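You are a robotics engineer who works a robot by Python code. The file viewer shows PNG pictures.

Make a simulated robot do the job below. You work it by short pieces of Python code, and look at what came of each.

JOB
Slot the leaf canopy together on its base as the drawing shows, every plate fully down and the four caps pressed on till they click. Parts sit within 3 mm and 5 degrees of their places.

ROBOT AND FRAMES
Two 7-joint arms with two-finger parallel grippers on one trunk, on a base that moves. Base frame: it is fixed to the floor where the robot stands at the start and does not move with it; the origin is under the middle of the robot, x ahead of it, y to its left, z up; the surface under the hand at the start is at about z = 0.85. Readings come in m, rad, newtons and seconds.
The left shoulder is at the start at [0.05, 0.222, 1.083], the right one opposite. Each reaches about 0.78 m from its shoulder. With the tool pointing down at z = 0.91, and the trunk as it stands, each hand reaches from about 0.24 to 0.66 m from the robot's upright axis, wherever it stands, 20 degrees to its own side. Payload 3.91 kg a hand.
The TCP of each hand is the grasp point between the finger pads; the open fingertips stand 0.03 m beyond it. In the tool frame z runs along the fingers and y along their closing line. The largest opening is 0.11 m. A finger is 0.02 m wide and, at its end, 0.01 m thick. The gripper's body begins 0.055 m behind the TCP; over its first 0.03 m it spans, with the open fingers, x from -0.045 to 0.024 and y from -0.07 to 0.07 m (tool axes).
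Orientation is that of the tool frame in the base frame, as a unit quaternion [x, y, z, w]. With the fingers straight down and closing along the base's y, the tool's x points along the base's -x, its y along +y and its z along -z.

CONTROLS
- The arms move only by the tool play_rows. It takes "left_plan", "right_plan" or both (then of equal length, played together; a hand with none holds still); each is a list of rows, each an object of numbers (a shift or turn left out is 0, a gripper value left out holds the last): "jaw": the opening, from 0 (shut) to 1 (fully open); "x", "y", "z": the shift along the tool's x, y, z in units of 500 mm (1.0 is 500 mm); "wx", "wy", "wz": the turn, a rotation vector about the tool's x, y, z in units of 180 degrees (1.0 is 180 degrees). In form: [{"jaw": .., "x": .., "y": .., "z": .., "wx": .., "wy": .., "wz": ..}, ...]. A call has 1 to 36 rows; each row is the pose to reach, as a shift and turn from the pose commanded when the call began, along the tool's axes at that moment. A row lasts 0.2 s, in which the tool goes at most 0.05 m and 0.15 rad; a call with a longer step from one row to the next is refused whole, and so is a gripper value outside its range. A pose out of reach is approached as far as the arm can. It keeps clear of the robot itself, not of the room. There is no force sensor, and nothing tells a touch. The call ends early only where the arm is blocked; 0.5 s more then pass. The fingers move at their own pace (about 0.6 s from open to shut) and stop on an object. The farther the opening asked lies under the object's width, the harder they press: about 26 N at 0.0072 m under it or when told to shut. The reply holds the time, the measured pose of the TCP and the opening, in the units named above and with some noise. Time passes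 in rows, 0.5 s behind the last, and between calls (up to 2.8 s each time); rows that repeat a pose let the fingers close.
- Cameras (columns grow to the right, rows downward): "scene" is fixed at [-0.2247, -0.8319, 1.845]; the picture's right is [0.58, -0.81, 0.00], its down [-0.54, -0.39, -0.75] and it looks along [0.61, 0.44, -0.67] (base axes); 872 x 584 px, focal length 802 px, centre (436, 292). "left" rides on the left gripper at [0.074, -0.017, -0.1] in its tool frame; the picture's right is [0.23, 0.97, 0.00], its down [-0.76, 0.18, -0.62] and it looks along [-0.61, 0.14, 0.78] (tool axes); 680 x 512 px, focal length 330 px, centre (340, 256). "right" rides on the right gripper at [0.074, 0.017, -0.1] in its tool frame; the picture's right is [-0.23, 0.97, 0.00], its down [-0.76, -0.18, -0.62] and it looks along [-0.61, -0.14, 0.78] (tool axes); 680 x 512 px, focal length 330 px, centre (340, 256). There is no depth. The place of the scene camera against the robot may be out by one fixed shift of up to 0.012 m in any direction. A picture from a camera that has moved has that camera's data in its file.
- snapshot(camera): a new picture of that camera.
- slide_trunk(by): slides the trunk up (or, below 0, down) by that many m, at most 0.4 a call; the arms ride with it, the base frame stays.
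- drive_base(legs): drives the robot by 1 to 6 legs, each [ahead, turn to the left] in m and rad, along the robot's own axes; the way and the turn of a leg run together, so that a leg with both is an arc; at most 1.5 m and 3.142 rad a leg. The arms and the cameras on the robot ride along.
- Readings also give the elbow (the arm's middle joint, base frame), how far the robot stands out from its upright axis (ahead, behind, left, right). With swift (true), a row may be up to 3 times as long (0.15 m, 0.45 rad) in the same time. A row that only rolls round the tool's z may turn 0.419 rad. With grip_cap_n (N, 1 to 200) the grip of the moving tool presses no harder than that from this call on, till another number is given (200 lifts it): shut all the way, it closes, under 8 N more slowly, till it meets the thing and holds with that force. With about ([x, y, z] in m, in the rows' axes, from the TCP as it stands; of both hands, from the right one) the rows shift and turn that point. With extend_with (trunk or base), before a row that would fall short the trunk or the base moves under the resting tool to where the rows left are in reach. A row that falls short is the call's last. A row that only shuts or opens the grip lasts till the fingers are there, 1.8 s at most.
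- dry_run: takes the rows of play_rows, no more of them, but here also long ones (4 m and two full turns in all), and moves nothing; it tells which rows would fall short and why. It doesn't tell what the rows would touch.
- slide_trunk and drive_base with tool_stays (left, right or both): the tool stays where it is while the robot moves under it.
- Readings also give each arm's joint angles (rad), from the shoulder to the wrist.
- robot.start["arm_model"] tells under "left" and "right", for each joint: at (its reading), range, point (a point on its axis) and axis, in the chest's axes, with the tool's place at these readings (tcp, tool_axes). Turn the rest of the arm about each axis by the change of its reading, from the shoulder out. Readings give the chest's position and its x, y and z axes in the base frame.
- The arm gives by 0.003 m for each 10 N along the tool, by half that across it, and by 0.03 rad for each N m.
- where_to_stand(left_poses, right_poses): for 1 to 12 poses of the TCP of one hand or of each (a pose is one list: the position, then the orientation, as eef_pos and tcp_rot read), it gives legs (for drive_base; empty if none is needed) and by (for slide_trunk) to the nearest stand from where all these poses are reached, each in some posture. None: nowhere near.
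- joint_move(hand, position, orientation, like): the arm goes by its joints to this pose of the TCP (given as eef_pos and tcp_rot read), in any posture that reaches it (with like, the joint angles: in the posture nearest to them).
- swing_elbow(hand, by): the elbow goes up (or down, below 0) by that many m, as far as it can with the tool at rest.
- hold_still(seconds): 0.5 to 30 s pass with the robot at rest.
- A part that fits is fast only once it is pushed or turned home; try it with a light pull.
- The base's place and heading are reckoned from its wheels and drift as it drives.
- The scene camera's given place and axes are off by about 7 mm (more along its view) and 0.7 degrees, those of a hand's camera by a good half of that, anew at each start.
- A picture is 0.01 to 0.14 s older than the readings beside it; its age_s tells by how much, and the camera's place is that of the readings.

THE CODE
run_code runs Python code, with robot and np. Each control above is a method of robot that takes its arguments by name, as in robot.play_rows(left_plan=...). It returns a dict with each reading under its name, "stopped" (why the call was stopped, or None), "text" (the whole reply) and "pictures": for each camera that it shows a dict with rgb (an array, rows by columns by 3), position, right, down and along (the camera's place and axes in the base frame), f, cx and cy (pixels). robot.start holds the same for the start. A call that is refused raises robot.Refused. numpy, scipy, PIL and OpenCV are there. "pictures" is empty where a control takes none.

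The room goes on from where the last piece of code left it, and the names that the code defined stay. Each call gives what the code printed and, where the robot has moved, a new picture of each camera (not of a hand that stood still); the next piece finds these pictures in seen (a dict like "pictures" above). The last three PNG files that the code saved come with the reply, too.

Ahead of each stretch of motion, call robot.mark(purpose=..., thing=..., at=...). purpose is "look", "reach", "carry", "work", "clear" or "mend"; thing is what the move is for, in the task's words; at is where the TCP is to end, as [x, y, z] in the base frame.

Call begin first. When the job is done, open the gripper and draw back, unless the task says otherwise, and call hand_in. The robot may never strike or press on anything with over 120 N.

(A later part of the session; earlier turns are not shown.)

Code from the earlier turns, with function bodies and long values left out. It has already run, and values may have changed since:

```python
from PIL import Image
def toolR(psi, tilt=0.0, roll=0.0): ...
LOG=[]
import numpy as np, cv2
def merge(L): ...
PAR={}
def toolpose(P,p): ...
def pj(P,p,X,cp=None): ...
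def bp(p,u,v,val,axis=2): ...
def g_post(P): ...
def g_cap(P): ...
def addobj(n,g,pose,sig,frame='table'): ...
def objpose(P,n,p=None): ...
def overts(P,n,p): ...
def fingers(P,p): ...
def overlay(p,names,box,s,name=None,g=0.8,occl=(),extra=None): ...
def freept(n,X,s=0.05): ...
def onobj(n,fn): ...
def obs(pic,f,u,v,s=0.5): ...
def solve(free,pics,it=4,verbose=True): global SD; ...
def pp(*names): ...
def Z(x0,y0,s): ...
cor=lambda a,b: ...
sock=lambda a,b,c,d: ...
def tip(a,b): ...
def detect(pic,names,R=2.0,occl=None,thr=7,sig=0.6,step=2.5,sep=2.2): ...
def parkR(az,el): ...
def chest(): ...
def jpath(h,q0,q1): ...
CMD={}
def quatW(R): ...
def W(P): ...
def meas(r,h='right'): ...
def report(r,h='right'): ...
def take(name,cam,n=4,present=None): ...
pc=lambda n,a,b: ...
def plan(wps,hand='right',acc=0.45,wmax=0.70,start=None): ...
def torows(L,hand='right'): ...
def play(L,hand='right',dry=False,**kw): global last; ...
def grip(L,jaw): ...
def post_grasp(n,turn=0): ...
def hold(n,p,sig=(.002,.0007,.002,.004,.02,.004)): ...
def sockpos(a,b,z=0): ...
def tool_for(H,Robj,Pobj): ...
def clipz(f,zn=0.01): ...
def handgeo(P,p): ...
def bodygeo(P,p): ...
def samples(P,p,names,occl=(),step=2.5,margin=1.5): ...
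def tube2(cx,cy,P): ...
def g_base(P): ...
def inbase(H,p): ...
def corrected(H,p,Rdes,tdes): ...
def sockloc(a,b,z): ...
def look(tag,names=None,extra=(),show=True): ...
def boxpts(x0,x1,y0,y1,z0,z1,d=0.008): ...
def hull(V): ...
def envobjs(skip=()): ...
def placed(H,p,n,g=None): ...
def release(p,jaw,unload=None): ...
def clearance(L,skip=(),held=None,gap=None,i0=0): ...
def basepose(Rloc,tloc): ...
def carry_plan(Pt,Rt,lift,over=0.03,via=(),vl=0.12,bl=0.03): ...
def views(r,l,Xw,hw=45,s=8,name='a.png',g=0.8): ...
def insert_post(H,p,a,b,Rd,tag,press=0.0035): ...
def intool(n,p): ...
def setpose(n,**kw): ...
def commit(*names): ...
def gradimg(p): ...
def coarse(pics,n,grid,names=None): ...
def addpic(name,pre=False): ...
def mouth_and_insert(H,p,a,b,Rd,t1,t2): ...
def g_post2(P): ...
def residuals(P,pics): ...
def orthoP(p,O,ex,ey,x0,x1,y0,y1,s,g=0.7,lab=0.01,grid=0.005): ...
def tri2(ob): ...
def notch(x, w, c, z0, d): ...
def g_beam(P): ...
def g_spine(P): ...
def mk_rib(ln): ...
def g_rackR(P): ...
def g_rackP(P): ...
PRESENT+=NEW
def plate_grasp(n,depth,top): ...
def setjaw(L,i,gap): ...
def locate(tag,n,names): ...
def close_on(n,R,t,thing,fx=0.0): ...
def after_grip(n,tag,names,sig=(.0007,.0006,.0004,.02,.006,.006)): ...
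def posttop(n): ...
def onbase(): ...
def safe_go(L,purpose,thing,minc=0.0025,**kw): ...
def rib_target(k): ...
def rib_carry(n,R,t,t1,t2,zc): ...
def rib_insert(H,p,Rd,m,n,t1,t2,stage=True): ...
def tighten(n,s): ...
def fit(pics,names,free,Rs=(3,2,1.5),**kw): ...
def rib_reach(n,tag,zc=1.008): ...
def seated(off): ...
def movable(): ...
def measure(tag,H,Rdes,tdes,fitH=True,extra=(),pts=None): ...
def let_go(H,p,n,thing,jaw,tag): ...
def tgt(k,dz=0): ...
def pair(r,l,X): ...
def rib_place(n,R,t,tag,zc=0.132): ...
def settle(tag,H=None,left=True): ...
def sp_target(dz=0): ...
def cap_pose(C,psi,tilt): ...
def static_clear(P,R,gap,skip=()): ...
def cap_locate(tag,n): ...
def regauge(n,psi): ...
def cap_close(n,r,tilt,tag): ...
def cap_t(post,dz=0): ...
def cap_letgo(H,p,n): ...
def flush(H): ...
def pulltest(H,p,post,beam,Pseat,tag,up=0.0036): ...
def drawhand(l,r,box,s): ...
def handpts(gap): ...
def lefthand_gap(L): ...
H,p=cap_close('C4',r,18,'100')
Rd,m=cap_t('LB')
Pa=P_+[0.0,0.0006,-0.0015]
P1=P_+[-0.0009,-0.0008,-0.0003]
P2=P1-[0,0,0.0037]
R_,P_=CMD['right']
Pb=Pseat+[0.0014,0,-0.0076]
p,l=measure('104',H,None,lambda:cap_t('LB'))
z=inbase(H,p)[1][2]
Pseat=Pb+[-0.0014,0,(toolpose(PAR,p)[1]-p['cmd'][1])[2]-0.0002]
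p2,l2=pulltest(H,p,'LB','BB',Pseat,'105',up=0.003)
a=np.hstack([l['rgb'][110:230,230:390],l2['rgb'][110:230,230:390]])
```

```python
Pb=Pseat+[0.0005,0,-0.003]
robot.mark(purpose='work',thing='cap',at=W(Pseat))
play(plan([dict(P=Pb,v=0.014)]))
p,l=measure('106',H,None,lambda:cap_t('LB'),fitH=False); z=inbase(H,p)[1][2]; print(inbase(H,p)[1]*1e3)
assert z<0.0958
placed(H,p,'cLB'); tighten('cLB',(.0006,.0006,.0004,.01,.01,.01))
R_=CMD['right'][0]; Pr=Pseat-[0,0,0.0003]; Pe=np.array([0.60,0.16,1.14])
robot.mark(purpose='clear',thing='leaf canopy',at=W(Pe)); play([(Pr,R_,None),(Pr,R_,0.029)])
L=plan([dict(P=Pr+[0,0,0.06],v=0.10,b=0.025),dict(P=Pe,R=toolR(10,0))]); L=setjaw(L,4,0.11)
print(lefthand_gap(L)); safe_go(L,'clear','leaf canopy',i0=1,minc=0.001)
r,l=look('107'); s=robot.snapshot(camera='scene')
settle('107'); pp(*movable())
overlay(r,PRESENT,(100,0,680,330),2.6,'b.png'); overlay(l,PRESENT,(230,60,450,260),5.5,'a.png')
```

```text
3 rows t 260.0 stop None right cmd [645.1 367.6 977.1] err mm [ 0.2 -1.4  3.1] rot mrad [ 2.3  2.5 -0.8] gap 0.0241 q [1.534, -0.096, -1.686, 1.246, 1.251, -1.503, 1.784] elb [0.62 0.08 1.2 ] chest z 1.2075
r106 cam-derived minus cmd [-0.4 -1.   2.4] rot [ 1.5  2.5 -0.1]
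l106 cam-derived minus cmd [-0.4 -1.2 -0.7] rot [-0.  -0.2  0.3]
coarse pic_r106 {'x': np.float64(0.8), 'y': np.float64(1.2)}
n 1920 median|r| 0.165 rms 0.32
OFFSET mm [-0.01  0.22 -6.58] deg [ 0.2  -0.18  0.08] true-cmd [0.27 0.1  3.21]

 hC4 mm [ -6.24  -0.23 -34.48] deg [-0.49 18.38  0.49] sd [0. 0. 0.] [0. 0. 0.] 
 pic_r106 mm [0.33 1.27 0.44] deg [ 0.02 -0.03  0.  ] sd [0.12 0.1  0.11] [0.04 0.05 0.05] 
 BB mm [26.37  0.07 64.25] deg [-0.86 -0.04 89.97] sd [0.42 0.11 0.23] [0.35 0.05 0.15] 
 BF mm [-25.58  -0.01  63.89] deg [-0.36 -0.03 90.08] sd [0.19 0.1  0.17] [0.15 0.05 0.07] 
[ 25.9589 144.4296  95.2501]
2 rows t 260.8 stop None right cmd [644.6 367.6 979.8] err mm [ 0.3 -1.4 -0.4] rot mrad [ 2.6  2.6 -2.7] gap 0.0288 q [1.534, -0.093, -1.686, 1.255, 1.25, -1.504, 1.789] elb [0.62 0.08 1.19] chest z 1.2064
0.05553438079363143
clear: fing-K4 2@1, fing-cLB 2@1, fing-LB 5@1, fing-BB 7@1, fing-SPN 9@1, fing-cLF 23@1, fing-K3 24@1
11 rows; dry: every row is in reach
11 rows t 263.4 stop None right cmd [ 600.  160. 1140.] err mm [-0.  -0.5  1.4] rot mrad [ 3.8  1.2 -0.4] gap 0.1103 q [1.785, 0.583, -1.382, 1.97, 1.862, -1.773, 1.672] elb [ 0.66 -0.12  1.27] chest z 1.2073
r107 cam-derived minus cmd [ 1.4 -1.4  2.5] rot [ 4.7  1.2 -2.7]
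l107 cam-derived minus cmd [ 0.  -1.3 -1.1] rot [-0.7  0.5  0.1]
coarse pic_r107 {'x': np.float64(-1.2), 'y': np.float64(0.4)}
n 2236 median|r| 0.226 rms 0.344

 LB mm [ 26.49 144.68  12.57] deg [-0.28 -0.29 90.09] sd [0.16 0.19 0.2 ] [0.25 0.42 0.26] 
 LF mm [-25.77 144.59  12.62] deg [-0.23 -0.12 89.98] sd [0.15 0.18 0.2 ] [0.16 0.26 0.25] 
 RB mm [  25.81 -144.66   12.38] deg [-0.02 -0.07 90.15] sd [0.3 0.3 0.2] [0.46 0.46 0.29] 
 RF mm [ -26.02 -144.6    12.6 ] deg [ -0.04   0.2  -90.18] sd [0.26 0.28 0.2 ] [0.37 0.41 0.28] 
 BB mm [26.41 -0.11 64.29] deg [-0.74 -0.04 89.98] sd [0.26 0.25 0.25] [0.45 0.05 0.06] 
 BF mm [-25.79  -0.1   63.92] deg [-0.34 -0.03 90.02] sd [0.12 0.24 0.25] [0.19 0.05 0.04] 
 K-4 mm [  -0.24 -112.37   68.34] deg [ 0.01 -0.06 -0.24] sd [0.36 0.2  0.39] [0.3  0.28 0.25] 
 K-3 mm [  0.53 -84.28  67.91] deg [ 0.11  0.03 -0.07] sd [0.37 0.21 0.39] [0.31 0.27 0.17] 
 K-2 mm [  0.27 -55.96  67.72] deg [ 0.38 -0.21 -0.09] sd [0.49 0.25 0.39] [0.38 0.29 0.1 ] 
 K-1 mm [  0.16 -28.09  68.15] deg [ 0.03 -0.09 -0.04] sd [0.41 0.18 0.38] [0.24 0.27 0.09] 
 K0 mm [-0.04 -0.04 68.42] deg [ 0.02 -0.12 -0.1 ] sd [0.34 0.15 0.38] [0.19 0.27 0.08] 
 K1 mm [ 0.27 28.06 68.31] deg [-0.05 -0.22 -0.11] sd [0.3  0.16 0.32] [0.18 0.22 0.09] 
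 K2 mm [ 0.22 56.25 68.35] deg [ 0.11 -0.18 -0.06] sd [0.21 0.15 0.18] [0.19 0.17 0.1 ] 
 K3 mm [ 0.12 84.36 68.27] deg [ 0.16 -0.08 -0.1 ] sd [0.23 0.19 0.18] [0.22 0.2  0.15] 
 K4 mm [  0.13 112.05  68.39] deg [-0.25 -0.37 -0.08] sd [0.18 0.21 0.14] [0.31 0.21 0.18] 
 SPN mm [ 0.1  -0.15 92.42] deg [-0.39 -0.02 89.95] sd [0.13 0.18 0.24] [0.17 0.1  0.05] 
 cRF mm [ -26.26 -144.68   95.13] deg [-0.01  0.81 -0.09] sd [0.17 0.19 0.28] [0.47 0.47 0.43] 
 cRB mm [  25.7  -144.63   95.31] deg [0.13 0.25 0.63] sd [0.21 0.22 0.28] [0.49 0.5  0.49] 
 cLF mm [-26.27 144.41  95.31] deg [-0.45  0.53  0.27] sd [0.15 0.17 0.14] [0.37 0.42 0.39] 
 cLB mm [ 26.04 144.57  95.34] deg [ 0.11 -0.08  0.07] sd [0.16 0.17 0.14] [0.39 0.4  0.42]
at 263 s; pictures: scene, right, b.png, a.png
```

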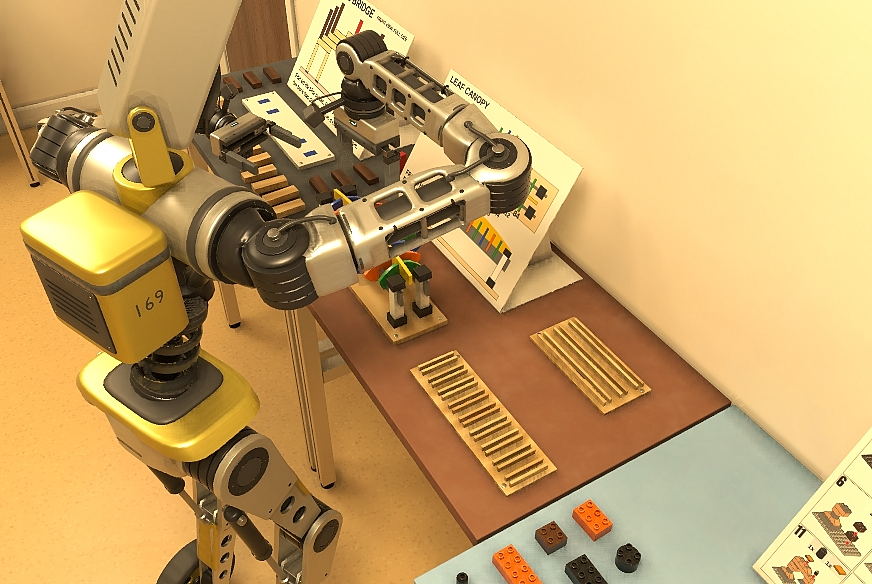

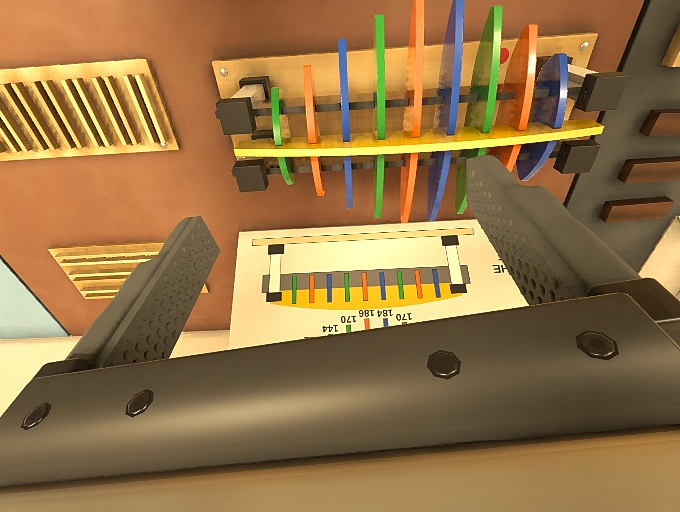

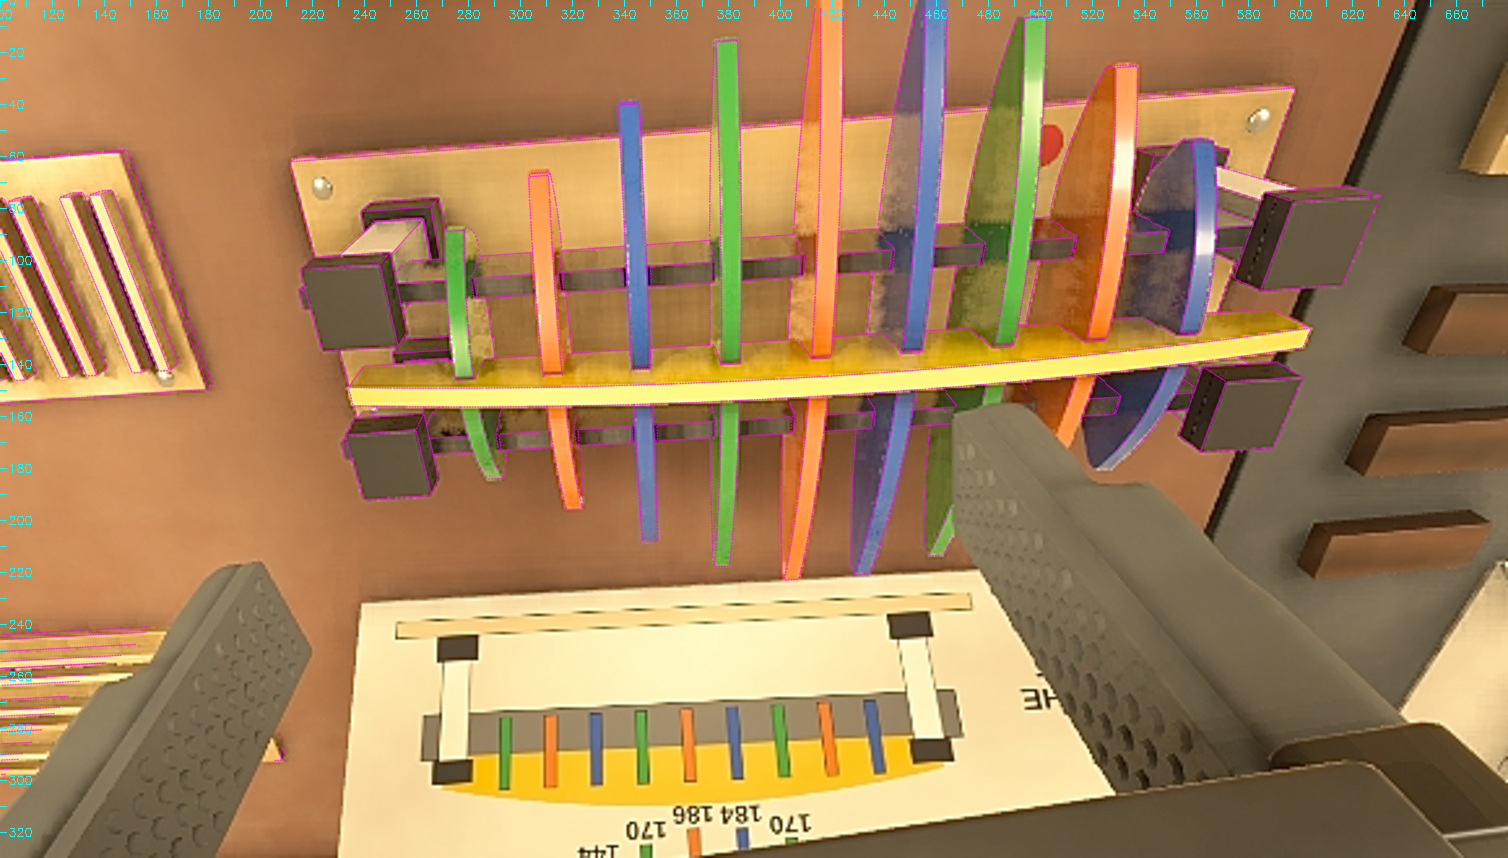

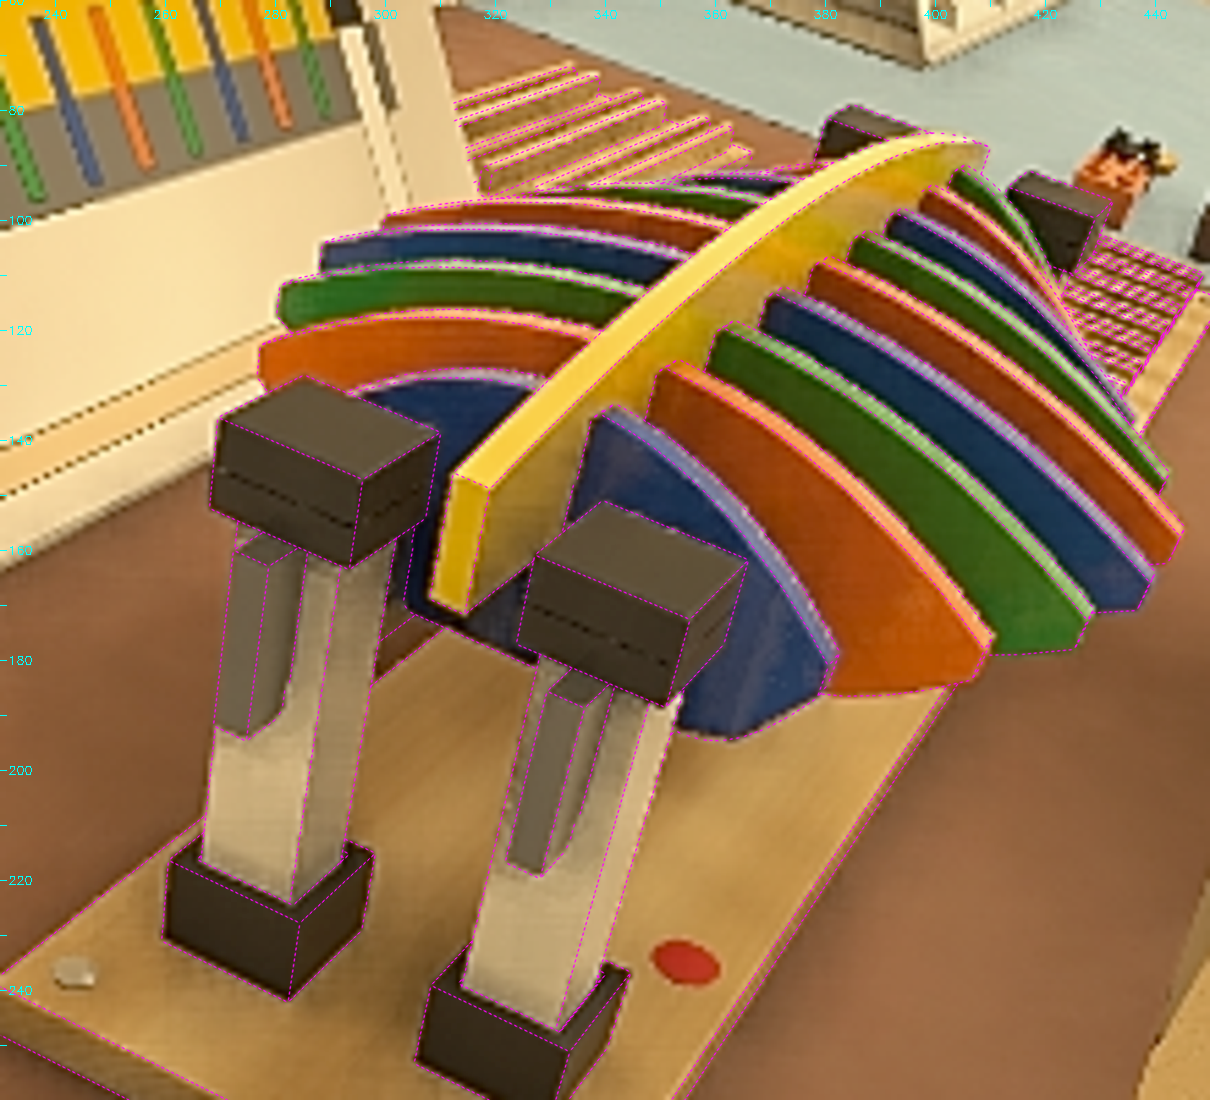

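```python
s0=robot.start['pictures']['scene']['rgb']; s1=s['pictures']['scene']['rgb']
Image.fromarray(np.hstack([s0,s1])).save('a.png')
print(LOG[-1]['right_finger_gap'],LOG[-1]['left_finger_gap'])
```

```text
0.1103 0.1099
at 263 s; pictures: a.png
```

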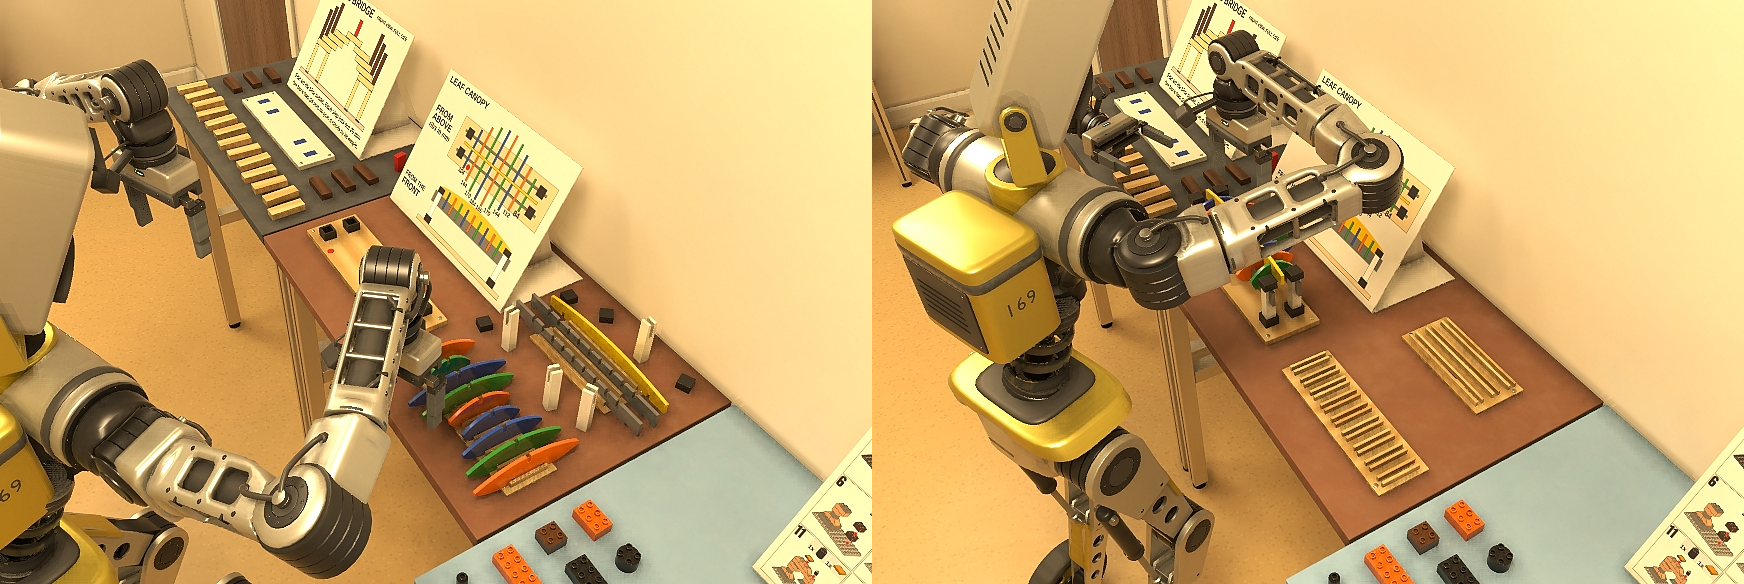

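Request:
hand_in()

```text
Handed in.
```

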